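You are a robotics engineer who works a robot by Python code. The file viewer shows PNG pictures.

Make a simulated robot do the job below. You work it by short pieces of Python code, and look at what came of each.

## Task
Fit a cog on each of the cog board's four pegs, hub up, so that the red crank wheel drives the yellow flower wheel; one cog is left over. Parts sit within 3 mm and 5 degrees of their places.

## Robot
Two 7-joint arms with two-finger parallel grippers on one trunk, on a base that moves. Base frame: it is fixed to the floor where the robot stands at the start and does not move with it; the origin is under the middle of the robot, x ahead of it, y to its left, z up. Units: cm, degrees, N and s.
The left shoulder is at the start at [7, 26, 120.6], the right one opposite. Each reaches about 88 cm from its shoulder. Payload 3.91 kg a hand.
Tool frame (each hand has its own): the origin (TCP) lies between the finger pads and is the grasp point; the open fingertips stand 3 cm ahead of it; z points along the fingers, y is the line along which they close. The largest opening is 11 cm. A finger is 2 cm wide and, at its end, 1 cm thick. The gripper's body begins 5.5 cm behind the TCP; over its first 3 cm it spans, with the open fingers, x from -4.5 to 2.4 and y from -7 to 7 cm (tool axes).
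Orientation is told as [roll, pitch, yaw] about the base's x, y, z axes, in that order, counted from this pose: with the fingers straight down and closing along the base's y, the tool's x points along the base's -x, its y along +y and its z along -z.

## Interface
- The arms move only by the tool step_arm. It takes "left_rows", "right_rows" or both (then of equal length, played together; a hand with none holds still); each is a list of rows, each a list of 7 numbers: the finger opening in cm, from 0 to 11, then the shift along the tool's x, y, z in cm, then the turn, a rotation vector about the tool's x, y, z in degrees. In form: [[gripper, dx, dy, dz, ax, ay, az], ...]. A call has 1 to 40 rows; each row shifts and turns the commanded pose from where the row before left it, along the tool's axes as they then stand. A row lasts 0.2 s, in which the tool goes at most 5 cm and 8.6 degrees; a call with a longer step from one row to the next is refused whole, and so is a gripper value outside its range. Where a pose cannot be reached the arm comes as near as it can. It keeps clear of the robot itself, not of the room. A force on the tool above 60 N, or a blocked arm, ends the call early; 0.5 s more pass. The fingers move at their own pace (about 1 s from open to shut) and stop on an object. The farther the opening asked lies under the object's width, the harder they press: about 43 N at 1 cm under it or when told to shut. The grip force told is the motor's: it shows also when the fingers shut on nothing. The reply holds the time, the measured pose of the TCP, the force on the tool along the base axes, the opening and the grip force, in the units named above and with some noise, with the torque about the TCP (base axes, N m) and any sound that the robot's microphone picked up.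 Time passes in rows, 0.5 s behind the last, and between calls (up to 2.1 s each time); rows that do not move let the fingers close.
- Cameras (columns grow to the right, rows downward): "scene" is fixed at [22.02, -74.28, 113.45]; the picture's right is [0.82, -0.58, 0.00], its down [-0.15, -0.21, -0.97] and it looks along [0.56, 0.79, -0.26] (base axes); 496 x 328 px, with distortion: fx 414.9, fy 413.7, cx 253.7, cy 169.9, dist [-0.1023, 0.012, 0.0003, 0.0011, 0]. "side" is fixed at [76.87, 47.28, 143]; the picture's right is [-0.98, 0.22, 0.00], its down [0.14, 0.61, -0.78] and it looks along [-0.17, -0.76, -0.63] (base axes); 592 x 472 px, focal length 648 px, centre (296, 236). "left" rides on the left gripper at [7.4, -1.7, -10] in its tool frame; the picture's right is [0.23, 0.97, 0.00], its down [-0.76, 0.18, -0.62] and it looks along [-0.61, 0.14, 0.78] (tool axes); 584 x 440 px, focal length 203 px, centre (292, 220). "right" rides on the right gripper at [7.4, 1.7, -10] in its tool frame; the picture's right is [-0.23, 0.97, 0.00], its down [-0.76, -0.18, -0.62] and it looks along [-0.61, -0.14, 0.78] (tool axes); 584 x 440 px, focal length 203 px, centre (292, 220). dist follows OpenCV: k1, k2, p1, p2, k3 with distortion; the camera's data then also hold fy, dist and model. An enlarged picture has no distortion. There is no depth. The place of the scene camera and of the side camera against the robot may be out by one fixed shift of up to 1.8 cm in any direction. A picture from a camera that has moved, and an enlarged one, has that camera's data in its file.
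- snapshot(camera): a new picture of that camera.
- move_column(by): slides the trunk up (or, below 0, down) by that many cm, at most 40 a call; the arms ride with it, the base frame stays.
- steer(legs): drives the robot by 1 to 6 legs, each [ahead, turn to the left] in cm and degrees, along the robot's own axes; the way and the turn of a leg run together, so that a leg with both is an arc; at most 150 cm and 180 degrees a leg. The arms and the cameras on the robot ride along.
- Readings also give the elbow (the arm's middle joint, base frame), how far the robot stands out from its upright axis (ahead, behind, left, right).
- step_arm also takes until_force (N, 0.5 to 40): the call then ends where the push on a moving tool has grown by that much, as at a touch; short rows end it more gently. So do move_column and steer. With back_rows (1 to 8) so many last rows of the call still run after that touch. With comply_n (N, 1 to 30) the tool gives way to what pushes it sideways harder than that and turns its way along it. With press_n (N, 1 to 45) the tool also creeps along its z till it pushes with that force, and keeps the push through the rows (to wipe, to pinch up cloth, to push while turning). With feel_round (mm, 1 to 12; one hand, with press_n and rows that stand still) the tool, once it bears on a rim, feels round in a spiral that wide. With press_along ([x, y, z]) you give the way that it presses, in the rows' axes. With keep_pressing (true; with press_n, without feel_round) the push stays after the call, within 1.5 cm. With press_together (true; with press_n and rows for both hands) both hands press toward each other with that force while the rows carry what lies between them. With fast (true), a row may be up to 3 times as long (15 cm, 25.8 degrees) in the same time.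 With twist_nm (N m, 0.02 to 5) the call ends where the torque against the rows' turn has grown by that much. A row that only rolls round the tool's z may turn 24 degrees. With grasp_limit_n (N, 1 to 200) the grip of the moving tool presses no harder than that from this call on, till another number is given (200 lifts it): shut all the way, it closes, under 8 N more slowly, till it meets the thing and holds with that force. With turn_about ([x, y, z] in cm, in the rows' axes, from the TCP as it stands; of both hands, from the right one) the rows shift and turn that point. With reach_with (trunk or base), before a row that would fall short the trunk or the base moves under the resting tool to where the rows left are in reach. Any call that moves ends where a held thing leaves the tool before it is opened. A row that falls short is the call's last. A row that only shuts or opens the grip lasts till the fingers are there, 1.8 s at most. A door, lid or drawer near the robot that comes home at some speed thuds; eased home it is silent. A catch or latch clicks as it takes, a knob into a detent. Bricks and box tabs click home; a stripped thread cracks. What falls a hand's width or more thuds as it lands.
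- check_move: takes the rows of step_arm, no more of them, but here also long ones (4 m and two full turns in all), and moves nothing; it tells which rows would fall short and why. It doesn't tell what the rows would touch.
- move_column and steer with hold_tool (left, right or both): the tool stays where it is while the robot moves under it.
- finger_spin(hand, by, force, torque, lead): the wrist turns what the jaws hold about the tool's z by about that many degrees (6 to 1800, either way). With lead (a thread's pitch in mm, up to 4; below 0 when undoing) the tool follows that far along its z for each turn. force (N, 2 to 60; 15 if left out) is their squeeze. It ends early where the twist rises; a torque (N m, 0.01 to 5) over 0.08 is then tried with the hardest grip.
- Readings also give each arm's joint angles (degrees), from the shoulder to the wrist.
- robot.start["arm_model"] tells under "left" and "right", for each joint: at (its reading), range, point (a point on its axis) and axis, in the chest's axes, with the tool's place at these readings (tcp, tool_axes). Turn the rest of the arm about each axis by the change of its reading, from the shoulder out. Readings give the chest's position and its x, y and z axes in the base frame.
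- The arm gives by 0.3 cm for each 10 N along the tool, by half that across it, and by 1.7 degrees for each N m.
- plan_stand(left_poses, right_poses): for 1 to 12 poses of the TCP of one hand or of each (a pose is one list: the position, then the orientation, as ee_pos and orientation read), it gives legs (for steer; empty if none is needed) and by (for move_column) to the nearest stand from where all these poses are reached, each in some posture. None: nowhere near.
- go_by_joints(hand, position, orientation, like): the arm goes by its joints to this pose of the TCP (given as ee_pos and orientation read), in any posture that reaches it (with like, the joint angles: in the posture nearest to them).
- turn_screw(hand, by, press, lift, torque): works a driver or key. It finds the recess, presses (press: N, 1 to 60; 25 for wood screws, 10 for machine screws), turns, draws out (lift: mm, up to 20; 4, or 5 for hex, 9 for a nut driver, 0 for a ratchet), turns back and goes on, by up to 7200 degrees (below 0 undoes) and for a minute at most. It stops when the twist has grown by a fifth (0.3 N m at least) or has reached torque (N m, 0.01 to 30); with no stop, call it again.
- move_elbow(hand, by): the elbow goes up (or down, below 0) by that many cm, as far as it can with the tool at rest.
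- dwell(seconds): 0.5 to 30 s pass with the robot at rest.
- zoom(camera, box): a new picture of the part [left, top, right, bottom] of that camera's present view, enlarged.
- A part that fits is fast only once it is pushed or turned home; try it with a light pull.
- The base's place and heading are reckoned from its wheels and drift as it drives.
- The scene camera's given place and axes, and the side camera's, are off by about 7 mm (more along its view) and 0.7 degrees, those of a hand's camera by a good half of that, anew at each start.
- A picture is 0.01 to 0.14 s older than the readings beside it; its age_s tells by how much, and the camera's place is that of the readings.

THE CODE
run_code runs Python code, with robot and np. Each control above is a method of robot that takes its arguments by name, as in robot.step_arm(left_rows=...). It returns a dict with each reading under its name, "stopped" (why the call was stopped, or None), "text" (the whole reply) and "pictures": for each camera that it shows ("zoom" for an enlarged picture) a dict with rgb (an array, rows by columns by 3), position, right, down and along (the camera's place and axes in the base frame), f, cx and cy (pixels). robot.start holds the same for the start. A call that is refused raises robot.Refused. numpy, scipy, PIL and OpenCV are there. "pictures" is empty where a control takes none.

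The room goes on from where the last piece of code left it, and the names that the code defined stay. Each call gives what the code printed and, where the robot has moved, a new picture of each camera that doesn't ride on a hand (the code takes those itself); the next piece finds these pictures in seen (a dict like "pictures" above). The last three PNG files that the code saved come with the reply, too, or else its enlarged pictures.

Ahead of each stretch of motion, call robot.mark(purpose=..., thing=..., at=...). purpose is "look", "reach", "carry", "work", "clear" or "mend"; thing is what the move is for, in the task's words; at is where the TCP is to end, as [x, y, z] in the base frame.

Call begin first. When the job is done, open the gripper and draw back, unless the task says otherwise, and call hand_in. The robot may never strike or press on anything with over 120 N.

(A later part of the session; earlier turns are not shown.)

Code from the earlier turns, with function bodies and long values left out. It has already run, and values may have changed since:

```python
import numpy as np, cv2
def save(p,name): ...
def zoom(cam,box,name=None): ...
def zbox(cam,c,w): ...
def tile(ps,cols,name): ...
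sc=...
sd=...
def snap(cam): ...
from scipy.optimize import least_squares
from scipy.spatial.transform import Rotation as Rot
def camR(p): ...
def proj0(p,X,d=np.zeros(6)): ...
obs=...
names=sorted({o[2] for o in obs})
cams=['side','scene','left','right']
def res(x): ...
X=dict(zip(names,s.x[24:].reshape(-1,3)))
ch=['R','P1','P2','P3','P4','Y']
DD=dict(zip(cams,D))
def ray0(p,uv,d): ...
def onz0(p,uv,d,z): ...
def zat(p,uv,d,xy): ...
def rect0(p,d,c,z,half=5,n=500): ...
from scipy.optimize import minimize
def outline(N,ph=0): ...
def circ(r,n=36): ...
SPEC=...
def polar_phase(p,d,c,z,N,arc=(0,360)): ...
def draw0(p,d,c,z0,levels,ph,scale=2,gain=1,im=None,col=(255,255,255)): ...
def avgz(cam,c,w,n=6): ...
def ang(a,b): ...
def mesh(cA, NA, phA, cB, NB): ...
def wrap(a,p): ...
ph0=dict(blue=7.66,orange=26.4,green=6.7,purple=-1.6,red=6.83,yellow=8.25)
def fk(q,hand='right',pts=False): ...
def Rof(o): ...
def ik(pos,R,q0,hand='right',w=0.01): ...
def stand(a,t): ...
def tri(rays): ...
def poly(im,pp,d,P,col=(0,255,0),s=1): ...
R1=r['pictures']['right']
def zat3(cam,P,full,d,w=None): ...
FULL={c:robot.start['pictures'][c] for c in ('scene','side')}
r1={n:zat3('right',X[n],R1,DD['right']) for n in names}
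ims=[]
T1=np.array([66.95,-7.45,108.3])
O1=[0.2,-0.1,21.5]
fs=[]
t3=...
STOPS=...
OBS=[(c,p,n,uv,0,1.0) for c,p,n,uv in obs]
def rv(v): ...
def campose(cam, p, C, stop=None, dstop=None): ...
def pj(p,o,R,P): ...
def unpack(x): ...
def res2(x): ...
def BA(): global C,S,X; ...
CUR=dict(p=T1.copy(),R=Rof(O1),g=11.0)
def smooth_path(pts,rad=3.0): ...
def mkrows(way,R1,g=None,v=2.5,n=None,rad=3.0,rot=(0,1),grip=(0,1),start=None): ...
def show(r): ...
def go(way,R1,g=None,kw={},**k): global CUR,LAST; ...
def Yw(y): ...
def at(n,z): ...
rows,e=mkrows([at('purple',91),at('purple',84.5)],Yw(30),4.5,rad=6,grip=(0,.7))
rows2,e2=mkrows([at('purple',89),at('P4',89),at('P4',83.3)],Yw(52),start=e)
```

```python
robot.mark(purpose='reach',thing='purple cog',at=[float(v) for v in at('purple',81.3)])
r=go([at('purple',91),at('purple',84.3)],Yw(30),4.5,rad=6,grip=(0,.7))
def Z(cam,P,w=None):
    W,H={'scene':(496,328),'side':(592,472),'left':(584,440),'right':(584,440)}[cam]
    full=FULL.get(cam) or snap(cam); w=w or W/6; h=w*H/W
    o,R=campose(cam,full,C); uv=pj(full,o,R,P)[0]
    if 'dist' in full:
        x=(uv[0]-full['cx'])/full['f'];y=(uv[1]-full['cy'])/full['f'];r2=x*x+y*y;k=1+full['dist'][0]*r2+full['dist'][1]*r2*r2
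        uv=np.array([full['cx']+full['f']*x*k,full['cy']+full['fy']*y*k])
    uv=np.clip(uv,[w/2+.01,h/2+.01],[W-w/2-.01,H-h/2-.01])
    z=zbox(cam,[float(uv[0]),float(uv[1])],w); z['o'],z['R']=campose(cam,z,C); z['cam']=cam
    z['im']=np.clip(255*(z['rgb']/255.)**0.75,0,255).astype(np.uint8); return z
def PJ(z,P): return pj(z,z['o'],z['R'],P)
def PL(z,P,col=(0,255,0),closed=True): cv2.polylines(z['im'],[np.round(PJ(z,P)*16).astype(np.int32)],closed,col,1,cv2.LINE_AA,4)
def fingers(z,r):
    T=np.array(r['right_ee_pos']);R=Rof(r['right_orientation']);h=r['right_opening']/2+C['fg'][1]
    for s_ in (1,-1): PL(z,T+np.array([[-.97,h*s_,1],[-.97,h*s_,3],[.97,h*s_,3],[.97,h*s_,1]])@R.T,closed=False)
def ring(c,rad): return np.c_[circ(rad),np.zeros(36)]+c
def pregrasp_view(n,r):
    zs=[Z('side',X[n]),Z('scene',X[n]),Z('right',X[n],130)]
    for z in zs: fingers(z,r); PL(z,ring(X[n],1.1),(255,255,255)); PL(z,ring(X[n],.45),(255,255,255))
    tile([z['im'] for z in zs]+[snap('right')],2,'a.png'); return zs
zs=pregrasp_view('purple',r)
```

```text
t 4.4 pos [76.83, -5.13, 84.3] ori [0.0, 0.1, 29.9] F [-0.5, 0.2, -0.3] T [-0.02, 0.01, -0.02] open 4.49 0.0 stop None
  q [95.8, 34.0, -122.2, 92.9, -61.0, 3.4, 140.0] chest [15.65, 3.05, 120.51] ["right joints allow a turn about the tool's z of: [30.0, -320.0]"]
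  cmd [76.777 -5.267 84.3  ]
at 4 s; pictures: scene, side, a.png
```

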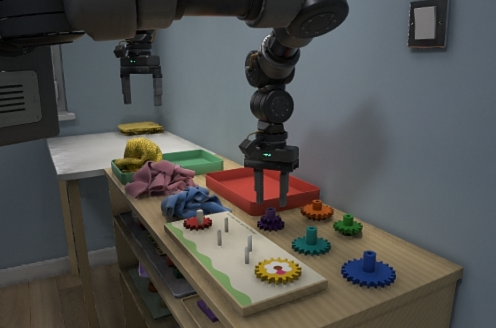

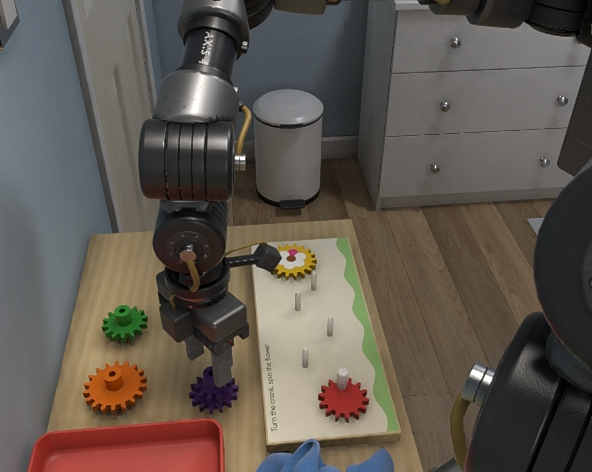

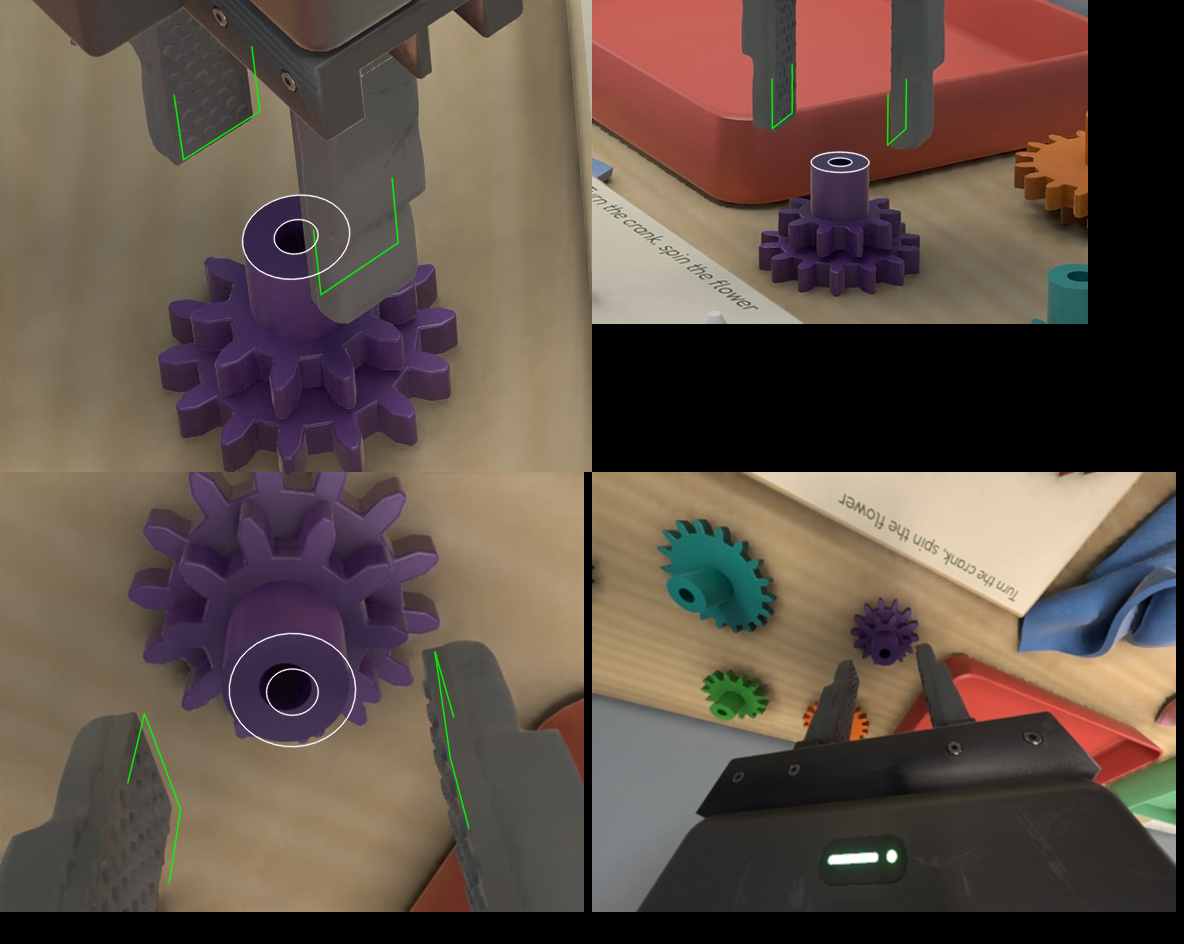

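```python
def hole(z,P):
    # centre of the dark hole near P, by a ring filter on the plane of the hub's top
    g=z['rgb'].astype(np.float32).max(2)
    def sc_(d):
        c=P+[d[0],d[1],0]; v=0
        for rr,sg in ((.40,1),(.43,1),(.47,-1),(.50,-1)):
            uv=PJ(z,ring(c,rr)).astype(np.float32); v+=sg*np.log(3+cv2.remap(g,uv[None,:,0],uv[None,:,1],cv2.INTER_LINEAR)).mean()
        return v
    G=[(a,b) for a in np.arange(-.5,.51,.04) for b in np.arange(-.5,.51,.04)]; d=min(G,key=sc_)
    d=minimize(sc_,d,method='Nelder-Mead',options=dict(initial_simplex=np.array(d)+[[0,0],[.02,0],[0,.02]],xatol=1e-3)).x
    return PJ(z,P+[d[0],d[1],0])[0],d
STOPS[2]=dict(right=(np.array(r['right_ee_pos']),Rof(r['right_orientation'])))
for n in ('purple','teal','green'):
    z=Z('right',X[n]); uv,d=hole(z,X[n]); print(n,uv,d); OBS.append(('right',z,n,uv,2,1.0))
h=4.49/2
for cam,k,t,uv in [('right',2,(1,-h),(135,240)),('right',2,(-1,-h),(171,333)),('right',2,(1,h),(422,178)),('side',0,(-1,-h),(180,165)),('side',0,(1,-h),(254,117)),('scene',1,(1,h),(181,128.5)),('scene',1,(-1,h),(203,114)),('scene',1,(1,-h),(297,145))]:
    OBS.append((cam,zs[k],t,uv,2,2.0 if cam!='scene' else 1.5))
BA()
```

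```text
purple [282.968 213.204] [-0.061 -0.144]
teal [269.114 208.267] [-0.063 -0.206]
green [277.19  216.785] [-0.01  -0.219]
side [ 1.417  0.18   0.235 -0.055  0.351  0.081]
scene [ 0.745  0.473 -0.651  0.337  0.404 -0.609]
left [-0.45  -0.066 -0.234  0.049 -0.371 -0.105]
right [-0.183 -0.307  0.002 -0.122 -0.415  0.126]
odo [ 0.118  0.115  0.009 -0.001 -0.005 -0.211]
fg [-0.04   0.08  -0.007]
P1 [64.729 -5.694 81.18 ]
P2 [ 60.214 -10.293  81.18 ]
P3 [ 63.388 -15.899  81.183]
P4 [ 60.177 -19.532  81.183]
R [61.483  0.773 78.97 ]
Y [ 62.22  -25.64   78.986]
blue [ 76.743 -32.952  80.09 ]
green [ 87.281 -18.672  80.09 ]
orange [88.648 -7.811 80.088]
purple [76.696 -5.349 80.09 ]
teal [ 76.351 -18.813  80.09 ]
{0: array([ 0.   ,  0.   ,  0.009,  0.006, -0.016, -0.004]), 1: array([-0.023, -0.027, -0.009, -0.021,  0.012, -0.007]), 2: array([0.02 , 0.025, 0.001, 0.018, 0.003, 0.006])}
[ 0.3  0.  -0.2  0.6 -0.5 -0.3 -0.1 -0.   0.   0.8  0.  -0.  -0.  -0.4  0.1 -0.1  0.2 -0.2  0.2 -0.4  0.1  0.3 -0.2 -0.3  0.2  0.3 -0.1  0.   0.3  0.   0.7
  0.2 -0.1 -0.1  0.   0.2  0.1 -0.8  0.4 -1.  -0.1  0.6 -0.2  0.  -0.3 -0.6  0.5  4.3 -0.3  0.   0.4 -0.7 -1.8  0.4  0.6 -0.2  0.1 -0.3  0.2  0.  -0.2  0.
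  0.2 -0.4 -0.4 -0.1  0.4  0.3 -0.7 -0.   0.6  0.6  0.1 -0.2  0.1 -0.2 -0.1 -0.1 -0.4 -0.5 -0.1  0.1  0.2  0.6  0.2 -0.2 -0.2  0.1  0.1  0.4 -0.6 -0.1 -0.
  0.  -1.2 -0.3 -0.7 -0.1 -2.5 -0.4 -1.4 -0.2 -0.4 -0.6 -0.5 -0.6  0.4  0.3  1.1  1.6 -0.5 -0.7 -0.4 -0.2  0.4  0.1  0.1 -0.2  0.4  0.   3.4  0.4  3.5  1.5
  4.8  0.5 -0.3  0.7  0.7  0.5 -0.1  0.2 -1.6 -0.5 -0.9  0.2]
[7.236, 6.445, 6.442, 4.848, 6.441]
at 4 s; pictures: 080_zoom.png, 082_zoom.png, 084_zoom.png
```

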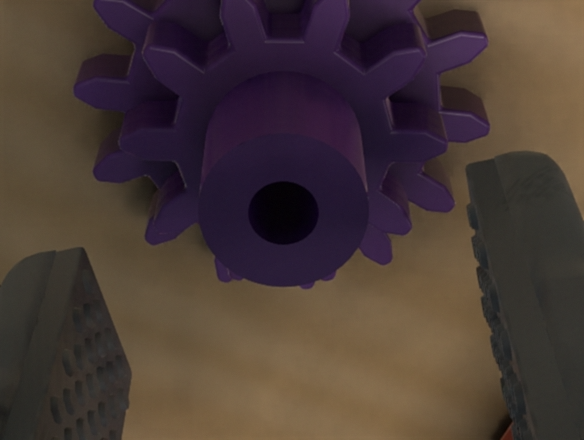

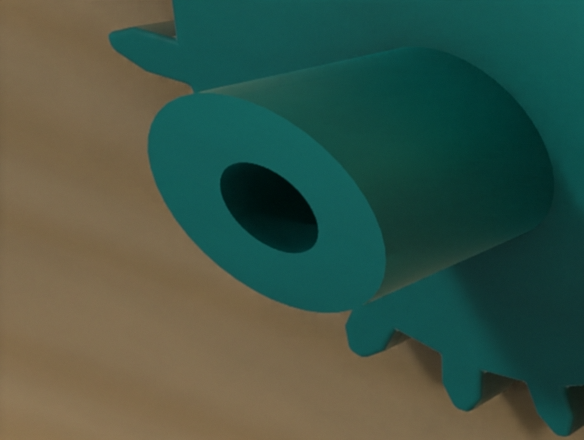

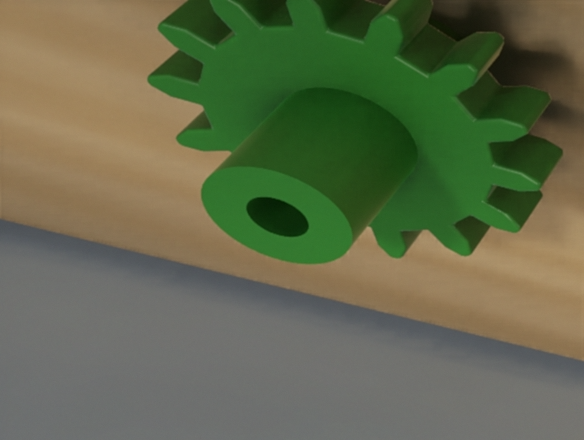

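```python
def sync(r):
    global CUR
    CUR=dict(p=np.array(r['right_ee_pos']),R=Rof(r['right_orientation']),g=CUR['g'])
for st,p in ((1,R1),(2,zs[2])):
    T,R=STOPS[st]['right']; print(R.T@(p['position']-T),(camR(p)@R).round(4).tolist())
sync(LAST)
rows,e=mkrows([at('purple',81.4)],Yw(30),3.4,n=4)
rows+=[[0.0,0,0,0,0,0,0]]
r=robot.step_arm(right_rows=rows,grasp_limit_n=30); LAST=r; show(r); CUR=e; CUR['g']=0.0
zs=pregrasp_view('purple',r)
```

```text
[  7.227   1.889 -10.116] [[-0.2264, 0.974, 0.0009], [-0.7617, -0.1764, -0.6234], [-0.6071, -0.1418, 0.7819]]
[  7.237   1.729 -10.037] [[-0.2267, 0.974, 0.0008], [-0.7618, -0.1768, -0.6232], [-0.6068, -0.1419, 0.7821]]
t 6.5 pos [76.77, -5.25, 81.38] ori [0.0, 0.1, 30.4] F [-0.5, 0.1, -0.1] T [0.01, 0.0, -0.03] open 2.0 27.4 stop None
  q [92.2, 33.6, -122.5, 90.7, -58.8, 1.6, 138.1] chest [15.64, 3.04, 120.51] ["right joints allow a turn about the tool's z of: [40.0, -320.0]"]
at 7 s; pictures: scene, side, a.png
```

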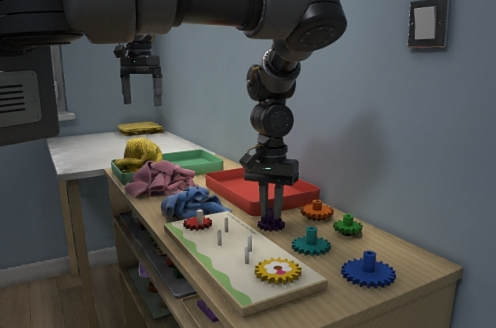

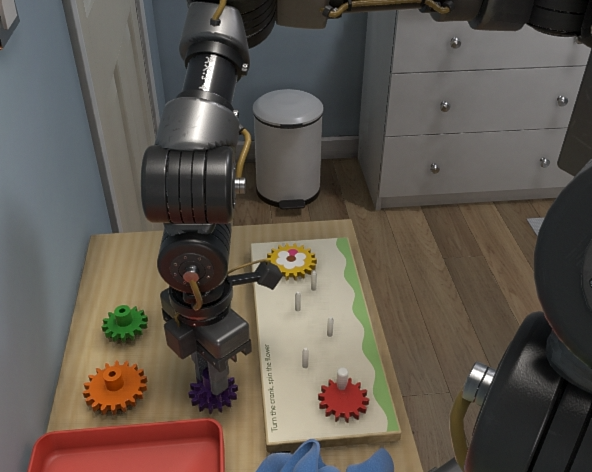

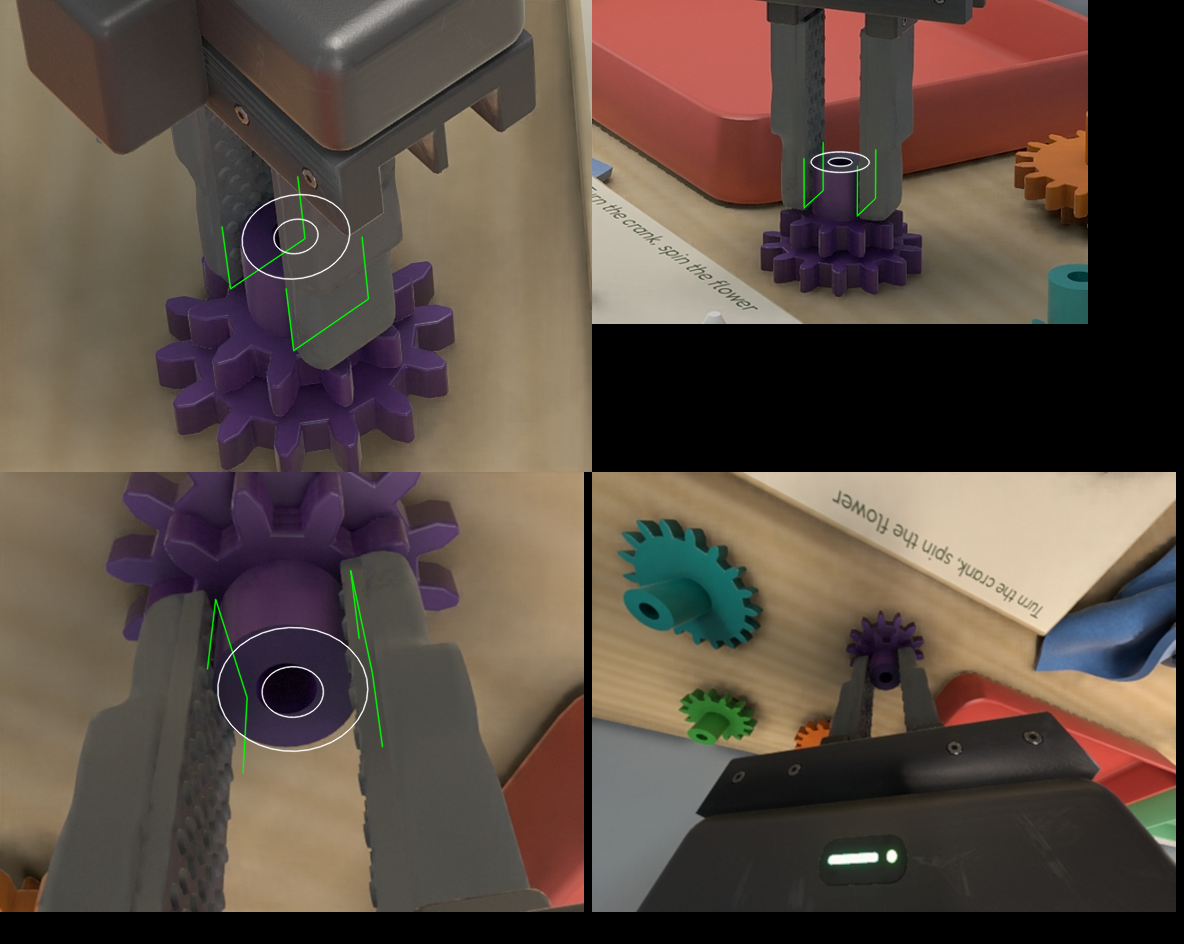

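```python
robot.mark(purpose='carry',thing='purple cog',at=[float(v) for v in at('P4',83.4)])
# cog's underside is 5.5 cm under the TCP; peg tops at 81.2
r=go([at('purple',89),at('P4',89),at('P4',87.1)],Yw(52.1),rad=3,v=2.2)
def chroma(im):
    f=im.astype(np.float32)+2; return f/f.sum(-1,keepdims=True)
REF={}
for n,uv in dict(purple=(255,130),orange=(380,180),green=(360,220),teal=(380,240),blue=(380,250),red=(360,260),yellow=(400,240)).items():
    REF['side',n]=np.median(chroma(sd[n]['rgb'])[uv[1]-3:uv[1]+4,uv[0]-3:uv[0]+4].reshape(-1,3),0)
for n,uv in dict(purple=(252,130),orange=(300,155),green=(290,155),teal=(300,175),blue=(330,190),red=(200,170),yellow=(160,165)).items():
    REF['scene',n]=np.median(chroma(sc[n]['rgb'])[uv[1]-3:uv[1]+4,uv[0]-3:uv[0]+4].reshape(-1,3),0); REF['right',n]=REF['side',n]
def cmask(z,n):
    d=np.linalg.norm(chroma(cv2.GaussianBlur(z['rgb'],(0,0),0.7))-REF[z['cam'],n],axis=-1)
    th=dict(purple=.11,orange=.11,green=.17,blue=.18,red=.13,yellow=.12,teal=.12)[n]
    return np.clip((th-d)/(.5*th)+.5,0,1)
def prism(M,z,P0,P1,ss):
    a=np.round(((PJ(z,P0)+.5)*ss-.5)*16).astype(np.int32);b=np.round(((PJ(z,P1)+.5)*ss-.5)*16).astype(np.int32)
    cv2.fillPoly(M,[a],255,8,4);cv2.fillPoly(M,[b],255,8,4)
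    for i in range(len(a)): cv2.fillConvexPoly(M,np.array([a[i-1],a[i],b[i],b[i-1]]),255,8,4)
def cogpts(o,h,x): return np.c_[o,np.full(len(o),h)]@(rv([x[4],x[5],0])@rv([0,0,x[3]])).T+x[:3]
def sil(z,n,x,ss=3):
    H,W=z['rgb'].shape[:2]; M=np.zeros((H*ss,W*ss),np.uint8)
    parts=[(outline(N),a,b) for N,a,b in SPEC[n]]
    if n not in('red','yellow'): parts.append((circ(1.1),0,4.2))
    if n=='green': parts.append((circ(1.2),0,1.2))
    for o,a,b in parts: prism(M,z,cogpts(o,a,x),cogpts(o,b,x),ss)
    return cv2.resize(M,(W,H),interpolation=cv2.INTER_AREA).astype(np.float32)/255
def handmask(z):
    H,W=z['rgb'].shape[:2]; M=np.zeros((H,W),np.uint8); T,R=CUR['p'],CUR['R']; h=LAST['right_opening']/2
    boxes=[(-1.25,1.25,s_*(h-.15),s_*(h+1.4),0,3.25) for s_ in(1,-1)]+[(-1.25,1.25,s_*(h-.15),s_*(h+1.8),-5.5,0.3) for s_ in(1,-1)]
    if z['cam']!='right': boxes+=[(-2.6,2.6,-5.6,5.6,-11,-5.3),(-4.7,0,-2.4,2.4,-11,-5.3)]
    for x0,x1,y0,y1,z0,z1 in boxes:
        o=np.array([[x0,y0],[x1,y0],[x1,y1],[x0,y1]]); prism(M,z,np.c_[o,[z0]*4]@R.T+T,np.c_[o,[z1]*4]@R.T+T,1)
    return M>0
def fitcog(zs,n,x0,prior=(1,1,1,10,1,1),others=(),draw=True):
    x0=np.array(x0,float); data=[]
    for z in zs:
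        m=cmask(z,n); s0=sil(z,n,x0)>.5
        band=cv2.dilate(s0.astype(np.uint8),np.ones((41,41),np.uint8))>0
        bad=handmask(z)
        for o_ in others: bad|=cv2.dilate((cmask(z,o_)>.5).astype(np.uint8),np.ones((5,5),np.uint8))>0
        data.append((z,m,band&~bad))
    x=x0.copy(); st=np.array([.02,.02,.02,.4,.4,.4])
    for sg in (4,4,2,2,1.2,1.2,1.2):
        f=lambda x: np.concatenate([cv2.GaussianBlur((sil(z,n,x)-m)*w,(0,0),sg)[w] for z,m,w in data])
        r0=f(x); J=np.array([(f(x+np.eye(6)[i]*st[i])-f(x-np.eye(6)[i]*st[i]))/(2*st[i]) for i in range(6)]).T
        Pm=np.diag(1/np.array(prior,float)**2)
        x=x-np.linalg.solve(J.T@J+Pm,J.T@r0+Pm@(x-x0))
    if draw:
        for z in zs:
            for N,a,b in SPEC[n]: PL(z,cogpts(outline(N),b,x),(255,255,255))
    print(n,'fit',x,'rms',float(np.sqrt((r0**2).mean())))
    return x
P=at('P4',82); zs=[Z('side',P,120),Z('scene',P),Z('right',P,150)]
x=fitcog(zs[:2],'purple',np.r_[at('P4',81.6),20.5,0,0]); xh=fitcog(zs[2:],'purple',x,(1,1,.01,10,.1,.1))
print('peg',X['P4'],'want phase',wrap(mesh(X['Y'],18,ph0['yellow'],X['P4'],14)-20,360/14)+20)
for z in zs:
    for k in ('P1','P2','P3','P4'): PL(z,ring(X[k],.2)); PL(z,ring(X[k]-[0,0,3.3],.4))
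tile([z['im'] for z in zs]+[snap('right')],2,'a.png')
```

```text
t 9.8 pos [60.2, -19.51, 87.12] ori [-0.2, -0.1, 52.0] F [0.1, 0.1, 0.2] T [-0.01, 0.0, 0.0] open 2.01 26.9 stop None
  q [101.2, 60.9, -126.0, 137.0, -67.7, -15.1, 131.1] chest [15.61, 2.92, 120.7] ["right joints allow a turn about the tool's z of: [40.0, -300.0]"]
  cmd [ 60.177 -19.532  87.1  ]
purple fit [ 60.171 -19.651  81.545  15.584  -1.288   0.518] rms 0.13831913471221924
purple fit [ 60.363 -19.632  81.391  16.029  -0.247   0.053] rms 0.15073193609714508
peg [ 60.177 -19.532  81.183] want phase 18.809584258405582
at 10 s; pictures: scene, side, a.png
```

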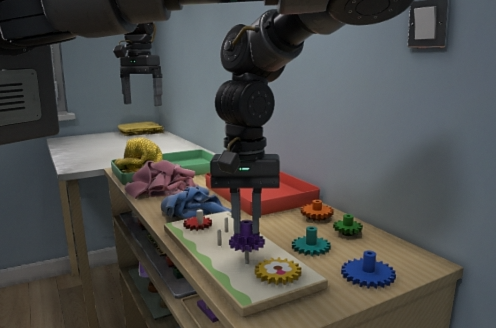

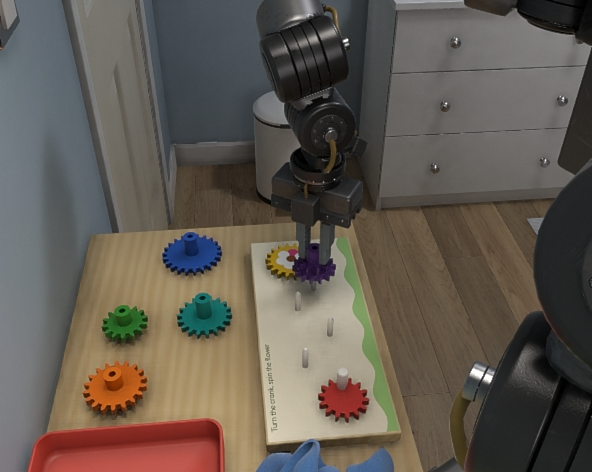

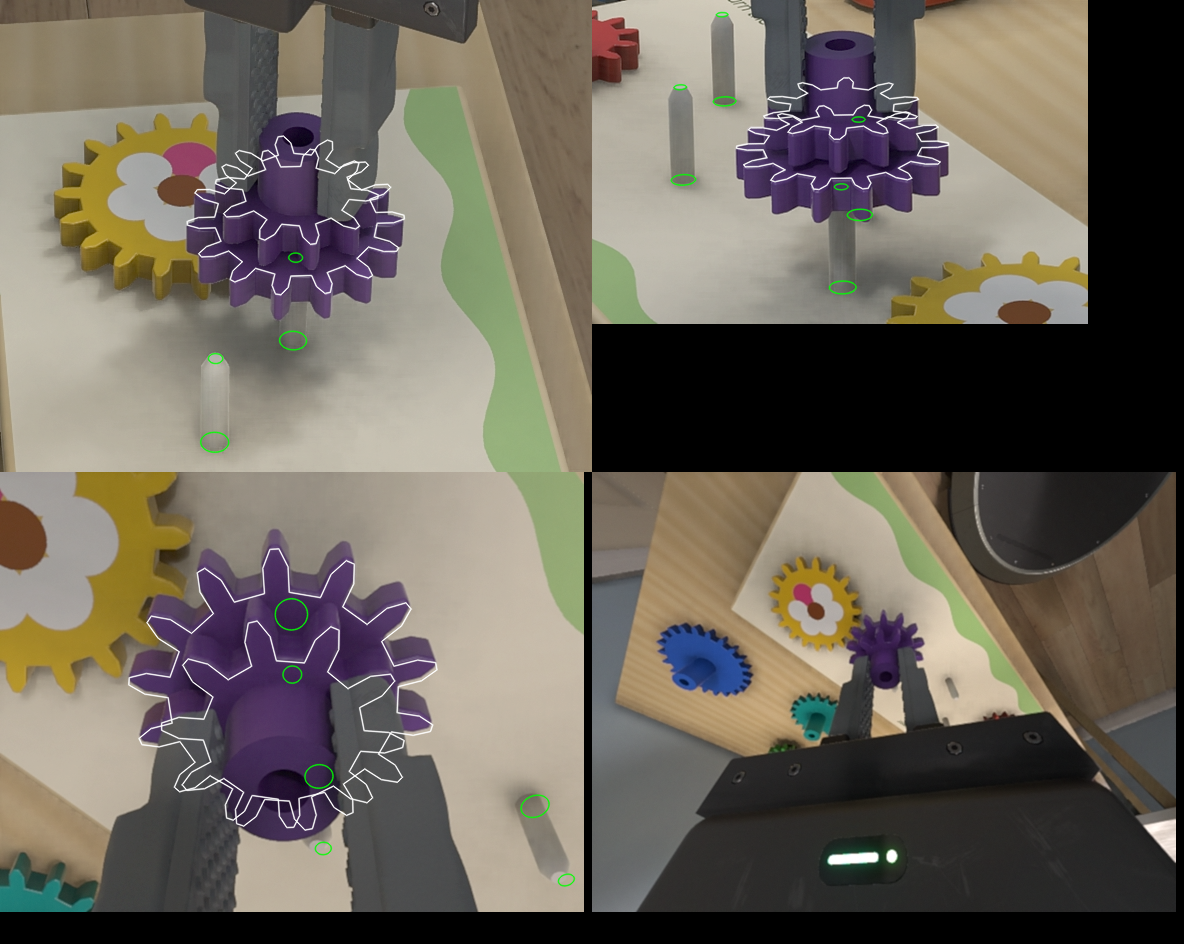

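```python
def wz(p,cam):
    p['o'],p['R']=campose(cam,p,C); p['cam']=cam; p['im']=p['rgb'].copy(); return p
def phase(z,c,h,N,arc=(0,360)):
    a=np.radians(np.arange(arc[0],arc[1],0.25)); acc=0; g=z['rgb'].astype(np.float32)
    def samp(r):
        uv=PJ(z,np.c_[c[0]+r*np.cos(a),c[1]+r*np.sin(a),np.full(len(a),h)]).astype(np.float32)
        return cv2.remap(g,uv[None,:,0],uv[None,:,1],cv2.INTER_LINEAR)[0]
    ref=samp(0.2*N-0.65)
    for r in np.linspace(0.2*N-0.25,0.2*N+0.1,5): acc=acc+np.exp(-(np.linalg.norm(samp(r)-ref,axis=1)/(1+0.15*np.linalg.norm(ref,axis=1)))**2)
    z_=np.sum((acc-acc.mean())*np.exp(1j*N*a)); return round(float(np.degrees(np.angle(z_))/N),2)
for n,k,h,N in [('blue','blue',76.9,22),('green','green',78.1,14),('orange','orange',78.1,18),('red','R',78.96,14),('yellow','Y',78.96,18)]:
    print(n,phase(wz(sd[n],'side'),X[k],h,N),phase(wz(sc[n],'scene'),X[k],h,N))
def RAY(z,uv):
    v=np.array([(uv[0]-z['cx'])/z['f'],(uv[1]-z['cy'])/z['f'],1])@z['R']; return z['o'],v/np.linalg.norm(v)
top=x[:3]+[0,0,4.2]; hs=[hole(z,top) for z in zs]; print([top[:2]+h[1] for h in hs]); print(tri([RAY(z,h[0]) for z,h in zip(zs[:2],hs)]),tri([RAY(z,h[0]) for z,h in zip(zs,hs)]))
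def cmask(z,n):
    c=chroma(cv2.GaussianBlur(z['rgb'],(0,0),0.6)); R_,G_,B_=c[...,0],c[...,1],c[...,2]
    s=lambda v,t,w: np.clip((v-t)/w+.5,0,1)
    if n=='purple': return s(B_-G_,.04,.08)*s(R_-G_,0,.02)
    if n=='blue': return s(B_-R_,.10,.12)*s(G_-R_,0,.02)*s(B_-G_,.02,.03)
    if n=='green': return s(G_-R_,.08,.08)*s(G_-B_,.08,.04)
    if n=='orange': return s(R_-B_,.33,.1)*s(G_-B_,.07,.03)*s(R_-G_,.17,.04)
    if n=='red': return s(R_-G_,.17,.1)*s(B_-G_,-.06,.03)
    if n=='yellow': return s(G_-B_,.2,.1)*s(G_-R_,-.2,.03)*s(R_-G_,0,.02)
x=fitcog(zs[:2],'purple',x,draw=False); xh=fitcog(zs[2:],'purple',x,(1,1,.001,10,.01,.01),draw=False)
tile([np.dstack([cmask(z,'purple'),sil(z,'purple',x),handmask(z)*.5]).__mul__(255).astype(np.uint8) for z in zs],2,'a.png')
```

```text
blue 7.26 7.35
green 6.47 5.98
orange 6.05 6.05
red 6.5 6.6
yellow 7.91 7.88
[array([ 60.22 , -19.539]), array([ 60.156, -19.625]), array([ 60.231, -19.723])]
(array([ 60.205, -19.567,  85.717]), [0.008, 0.008]) (array([ 60.209, -19.64 ,  85.705]), [0.037, 0.061, 0.078])
purple fit [ 60.187 -19.616  81.533  15.763  -0.876   0.34 ] rms 0.07118791341781616
purple fit [ 60.278 -19.702  81.531  16.039  -0.865   0.334] rms 0.12236402928829193
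at 10 s; pictures: a.png
```

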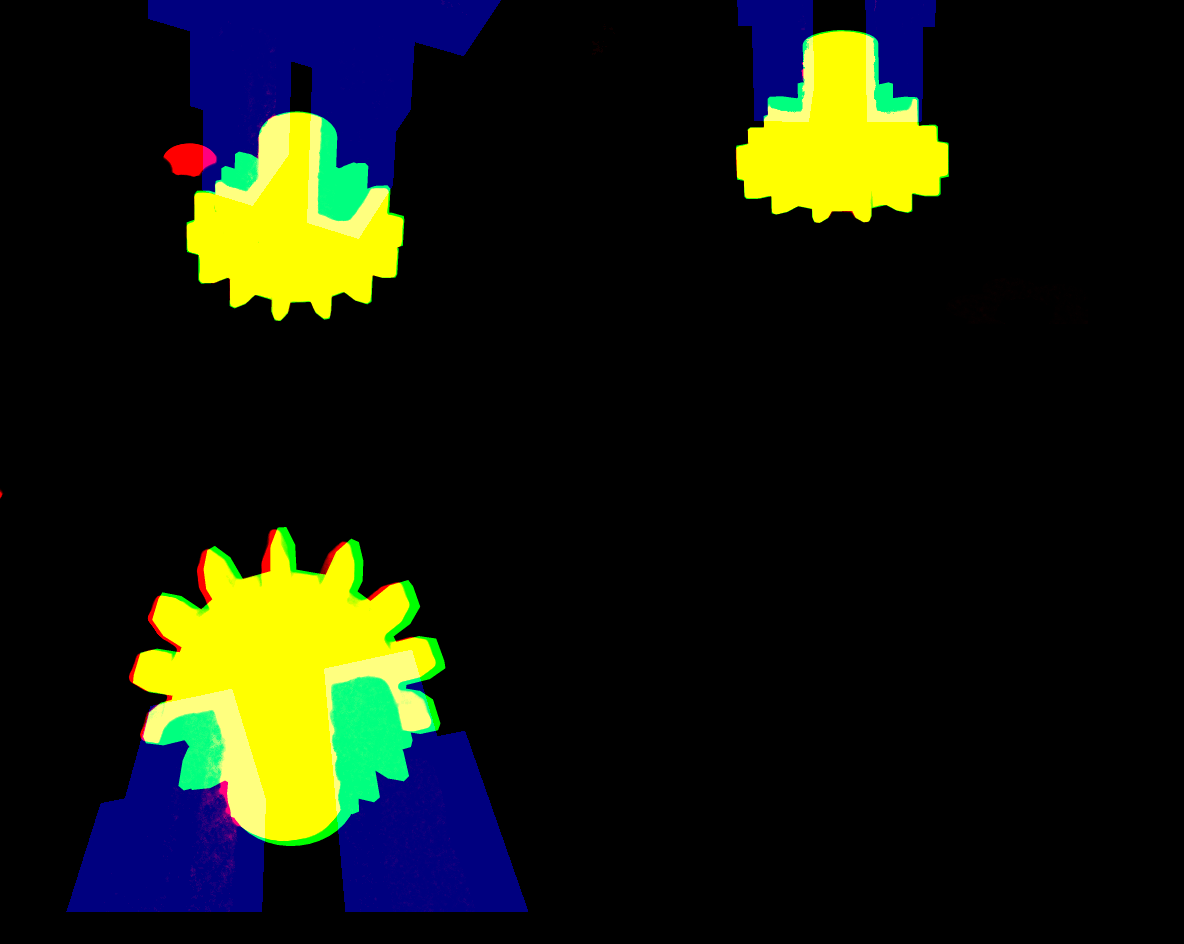

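```python
ph0.update(blue=7.3,green=6.35,orange=26.05,red=6.55,yellow=7.9)
tgt=CUR['p']+[-0.01,0.07,0]
r=go([np.r_[tgt[:2],86.8],np.r_[tgt[:2],83.4]],Yw(55.6),n=10,rad=.3,rot=(0,.4),kw=dict(until_force=6))
P=at('P4',79.5); zs=[Z('side',P,120),Z('scene',P),Z('right',P,170)]
x=fitcog(zs[:2],'purple',np.r_[X['P4'][:2],r['right_ee_pos'][2]-5.55,19.2,0,0],others=('yellow',),draw=False)
tile([z['im'] for z in zs],2,'a.png')
```

```text
t 12.2 pos [60.23, -19.39, 83.44] ori [-0.1, 0.2, 55.7] F [-0.9, -0.3, -0.3] T [-0.01, 0.0, 0.03] open 2.01 27.0 stop None
  q [92.4, 60.5, -123.2, 132.6, -65.5, -19.5, 123.4] chest [15.66, 2.98, 120.83] ["right joints allow a turn about the tool's z of: [40.0, -290.0]"]
  cmd [ 60.167 -19.462  83.4  ]
purple fit [ 60.222 -19.605  77.954  19.2    -0.602   0.151] rms 0.10034195333719254
at 12 s; pictures: scene, side, a.png
```

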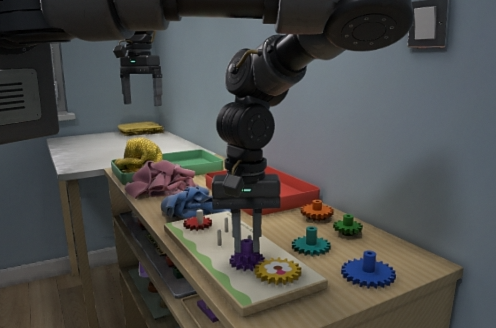

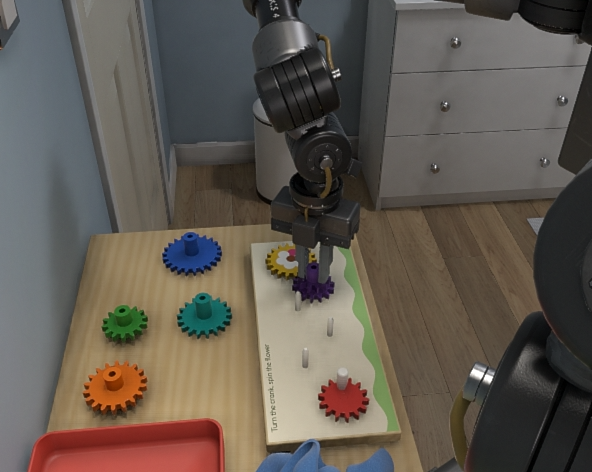

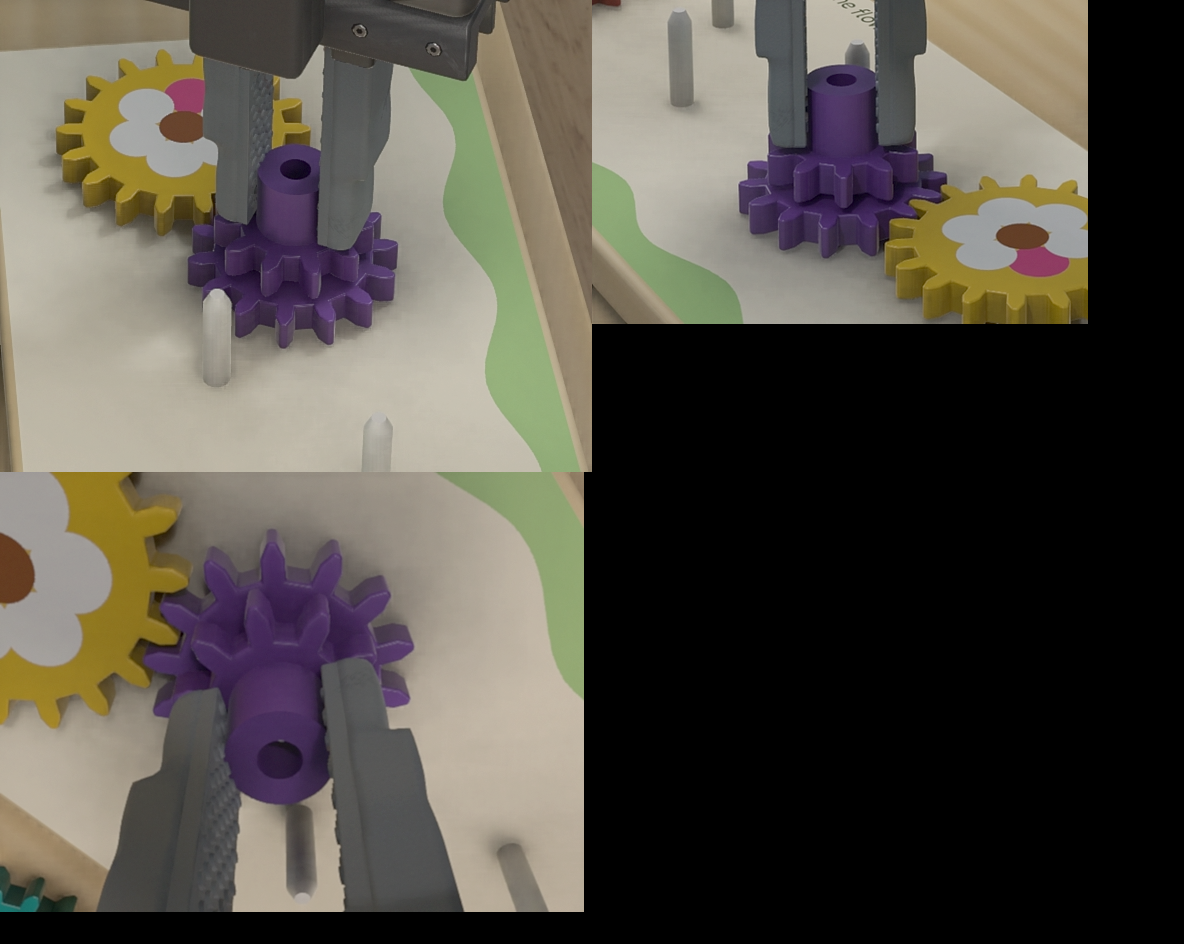

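```python
r=go([CUR['p']-[0,0,.25]],CUR['R'],n=2,kw=dict(until_force=5))
def release(thing):
    global CUR,LAST
    robot.mark(purpose='clear',thing=thing,at=[float(v) for v in CUR['p']])
    LAST=robot.step_arm(right_rows=[[3.4,0,0,0,0,0,0]]); show(LAST); CUR['g']=3.4
release('purple cog')
robot.mark(purpose='reach',thing='blue cog',at=[float(v) for v in at('blue',80.8)])
way=[np.r_[CUR['p'][:2],88],at('blue',88),at('blue',83.8)]
rows,e=mkrows(way,Yw(47),4.0,rot=(.15,.9),grip=(.15,.6)); c=robot.check_move(right_rows=rows)['text']; print(c)
if c.startswith('every'):
    r=go(way,Yw(47),4.0,rot=(.15,.9),grip=(.15,.6))
    zs=pregrasp_view('blue',r)
    P=at('P4',79.5); z2=[Z('side',P),Z('scene',P)]
    xpur=fitcog(z2,'purple',np.r_[at('P4',77.9),19.2,0,0],others=('yellow',),draw=False)
    tile([z['im'] for z in z2],2,'b.png')
```

```text
t 13.3 pos [60.22, -19.34, 83.44] ori [-0.1, 0.2, 55.7] F [0.2, -1.2, -0.1] T [0.0, -0.03, 0.01] open 2.01 26.3 stop stopped in row 2 (right hand): the force on the tool changed by as much as was asked; the commanded pose now lies on the row's line, as far along as the tool got
  q [92.3, 60.5, -123.1, 132.7, -65.6, -19.6, 123.6] chest [15.66, 2.98, 120.82] ["right joints allow a turn about the tool's z of: [50.0, -290.0]", "stopped in row 2 (right hand): the force on the tool changed by as much as was asked; the commanded pose now lies on the row's line, as far along as the tool got"]
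  cmd [ 60.167 -19.462  83.15 ]
t 13.8 pos [60.24, -19.35, 83.42] ori [-0.1, 0.2, 55.7] F [-0.8, 0.4, -0.3] T [-0.01, -0.02, 0.0] open 3.41 0.0 stop None
  q [92.3, 60.5, -123.1, 132.7, -65.6, -19.6, 123.5] chest [15.68, 2.98, 120.83] ["right joints allow a turn about the tool's z of: [50.0, -290.0]"]
every row is in reach
t 16.7 pos [76.75, -32.8, 83.8] ori [0.0, 0.2, 46.9] F [0.9, -0.5, 0.4] T [-0.01, -0.01, -0.01] open 4.02 0.1 stop None
  q [94.7, 69.1, -120.6, 91.2, -63.9, 1.1, 86.6] chest [15.67, 2.92, 121.04] ["right joints allow a turn about the tool's z of: [90.0, -260.0]"]
  cmd [ 76.743 -32.952  83.8  ]
purple fit [ 60.236 -19.511  77.924  19.518   0.107  -0.12 ] rms 0.1079348549246788
at 17 s; pictures: scene, side, a.png, b.png
```

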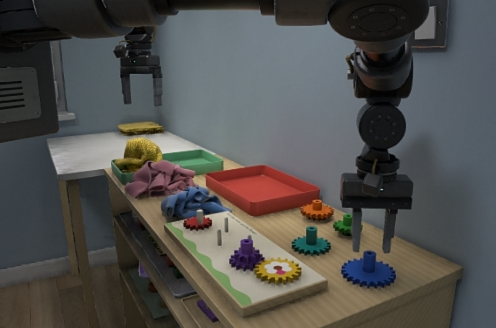

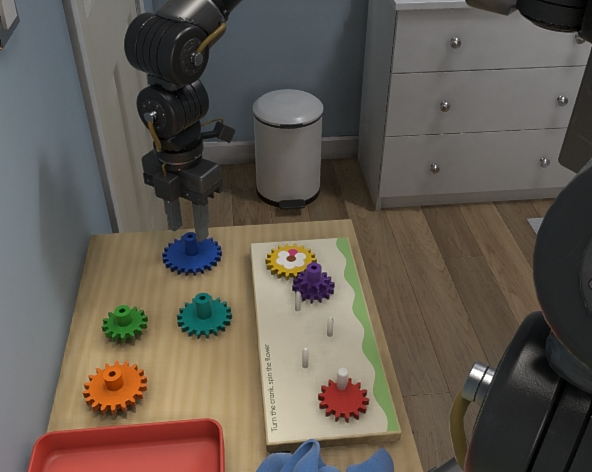

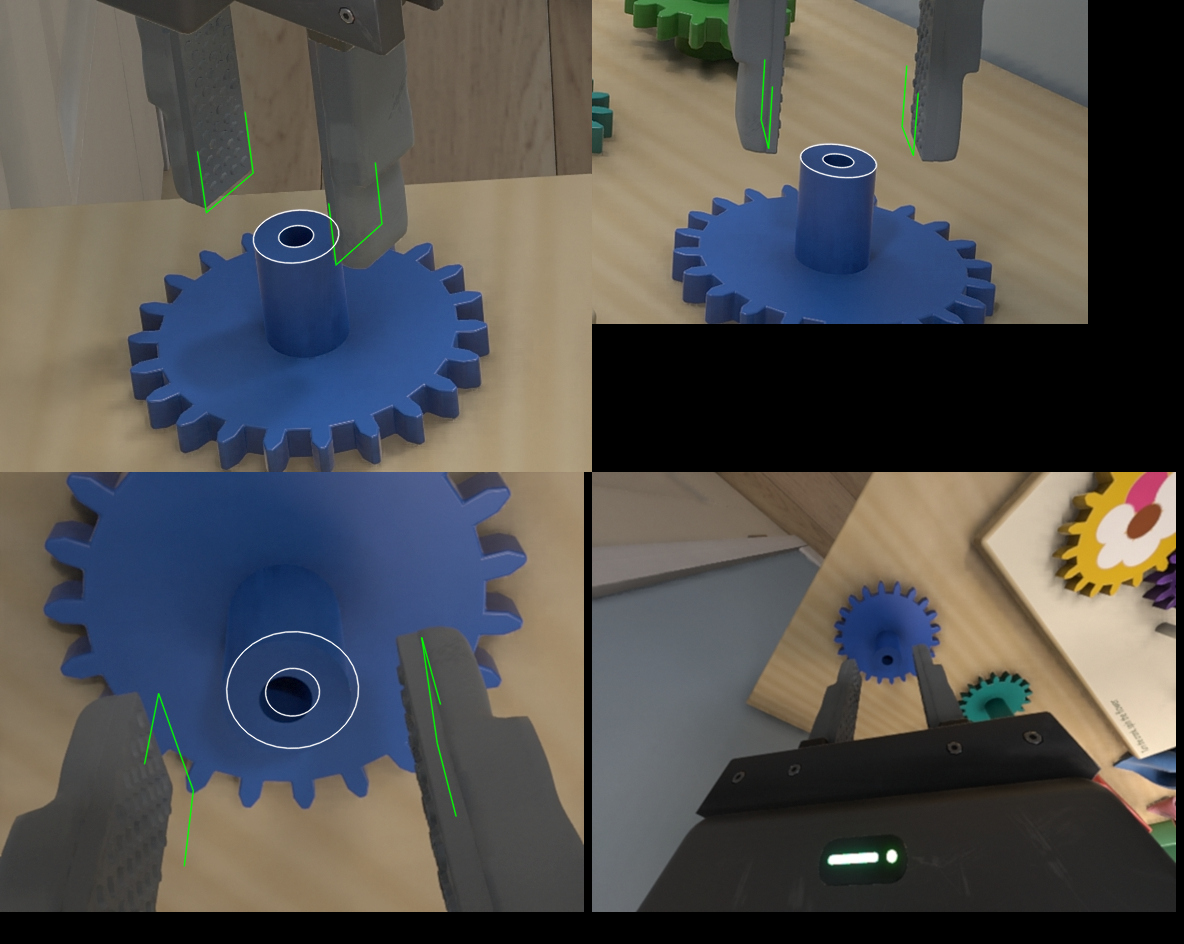

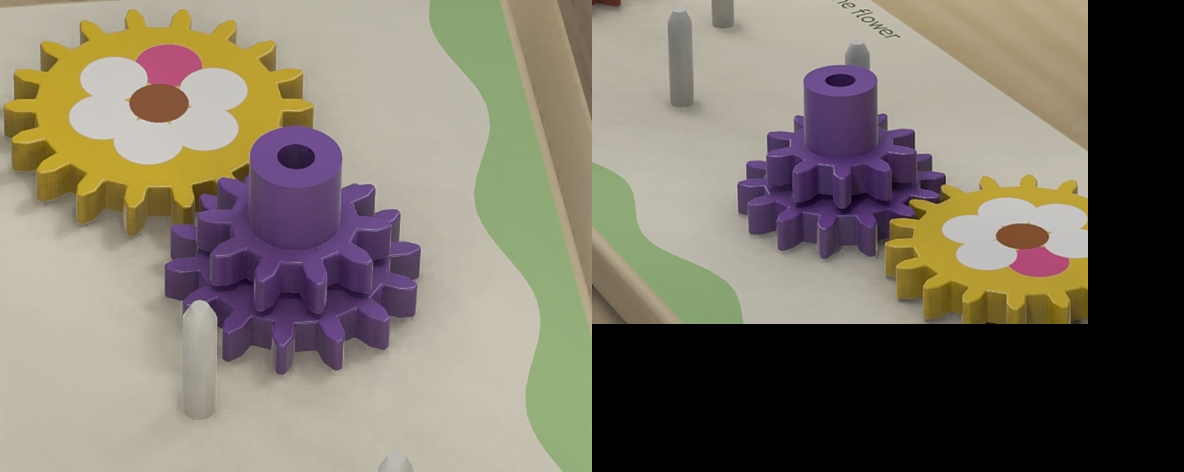

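```python
Rn=np.array([[-0.2267,0.974,0.0004],[-0.7618,-0.1768,-0.6232],[-0.6068,-0.1417,0.7821]]);U,_,V=np.linalg.svd(Rn);Rn=U@V
Rm=rv(C['right'][3:]).T@Rn
fo=[o for o in OBS if o[0]=='right' and not isinstance(o[2],str)]
def rf(x): return np.r_[np.concatenate([pj(p,x[:3],rv(x[5:8])@Rm,[n[0]*x[3],n[1]+np.sign(n[1])*x[4],3])[0]-uv for _,p,n,uv,_,_ in fo])/2,(x[3]-.97)/.03,(x[4]-.08)/.05,x[5:8]/.15]
s=least_squares(rf,[7.4,1.7,-10,1,0,0,0,0]); print(s.x,s.fun.round(1)); MO,MR=s.x[:3],rv(s.x[5:8])@Rm
def hub_in_tool(z,n,dz):
    uv,d=hole(z,X[n]); v=np.array([(uv[0]-z['cx'])/z['f'],(uv[1]-z['cy'])/z['f'],1])@MR
    return MO+v*(dz-MO[2])/v[2]
print(hub_in_tool(zs[2],'blue',3.7),hub_in_tool(zs[2],'blue',3.6))
# cross-check with the fixed cameras
h=2.09
def rr(T): 
    R=Yw(47); return np.r_[PJ(zs[0],T+R@[-.96,-h,3])[0]-[204,210],PJ(zs[0],T+R@[.96,-h,3])[0]-[251,170],PJ(zs[1],T+R@[.96,h,3])[0]-[185,153],PJ(zs[1],T+R@[.96,-h,3])[0]-[330,160]]
s=least_squares(rr,CUR['p']); print(s.x,s.fun,Yw(47).T@(X['blue']-s.x))
```

```text
[ 7.531  1.733 -9.958  0.958  0.084 -0.001 -0.001  0.002] [-0.3  0.   0.2 -0.2 -0.5 -0.1  0.4 -0.3  0.  -0.1  0.2  0.6  0.2  0.2 -0.4  0.1 -0.  -0.   0. ]
[-0.121  0.103  3.7  ] [-0.065  0.115  3.6  ]
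[ 76.794 -33.075  83.704] [-0.287 -1.103 -1.095 -0.036 -0.85   0.692 -0.813  0.488] [-0.055  0.121  3.614]
at 17 s; pictures: none, as the robot has not moved
```

```python
def grasp(off,dz):
    global CUR,LAST
    rows,e=mkrows([CUR['p']+CUR['R']@[off[0],off[1],dz]],CUR['R'],3.2,n=4)
    rows+=[[0.0,0,0,0,0,0,0]]
    r=robot.step_arm(right_rows=rows,grasp_limit_n=30); LAST=r; show(r); CUR=e; CUR['g']=0.0; return r
r=grasp((-.06,.12),3.0)
P=at('blue',77.5); zs=[Z('side',P),Z('scene',P)]
xg=fitcog(zs,'blue',np.r_[at('blue',75.9),7.3,0,0],draw=False)
want=mesh(X['R'],14,ph0['red'],X['P1'],22); turn=wrap(want-xg[3]-4,360/22)+4; print('want',wrap(want,360/22),'turn',turn)
def hover(n,peg,xg,turn,via=()):
    R1_=rv([0,0,turn])@CUR['R']; off=rv([0,0,turn])@(CUR['p']-xg[:3])
    end=at(peg,81.6)+off
    robot.mark(purpose='carry',thing=n+' cog',at=[float(v) for v in end-[0,0,3.7]])
    way=[np.r_[CUR['p'][:2],end[2]+1.9]]+[np.r_[v,end[2]+1.9] for v in via]+[end+[0,0,1.9],end]
    k=dict(rad=3,v=2.2,rot=(.12,.9))
    c=robot.check_move(right_rows=mkrows(way,R1_,**k)[0])['text']; print(c); assert c.startswith('every')
    return go(way,R1_,**k)
if 1.8<r['right_opening']<2.3 and not r['stopped']:
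    r=hover('blue','P1',xg,turn)
    P=at('P1',82); zs=[Z('side',P,130),Z('scene',P),Z('right',P,200)]
    x=fitcog(zs[:2],'blue',np.r_[at('P1',81.6),xg[3]+turn,0,0]); print('peg',X['P1'],'phase err',wrap(want-x[3],360/22))
    tile([z['im'] for z in zs]+[np.dstack([cmask(zs[1],'blue'),sil(zs[1],'blue',x),handmask(zs[1])*.5]).__mul__(255).astype(np.uint8)],2,'a.png')
```

```text
t 18.8 pos [76.57, -32.82, 80.83] ori [0.0, 0.2, 46.9] F [0.5, -0.3, -0.2] T [-0.02, -0.02, -0.02] open 2.08 29.0 stop None
  q [92.5, 67.3, -124.1, 89.6, -58.3, 1.1, 87.1] chest [15.58, 2.86, 120.81] ["right joints allow a turn about the tool's z of: [90.0, -260.0]"]
blue fit [ 76.689 -32.91   75.927   7.274   0.374   0.412] rms 0.08031550794839859
want -1.4659855023186434 turn 7.6238524272361925
every row is in reach
t 22.9 pos [64.6, -5.67, 86.55] ori [0.0, -0.4, 54.8] F [-0.2, 0.5, -0.2] T [-0.01, -0.05, 0.02] open 2.08 28.4 stop None
  q [94.6, 38.3, -116.1, 121.8, -68.0, -9.1, 137.7] chest [15.64, 3.06, 121.03] ["right joints allow a turn about the tool's z of: [30.0, -310.0]"]
  cmd [64.724 -5.611 86.473]
blue fit [64.768 -5.584 81.704 15.102  1.406  0.14 ] rms 0.14392980933189392
peg [64.729 -5.694 81.18 ] phase err -0.20440099415824342
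at 23 s; pictures: scene, side, a.png
```

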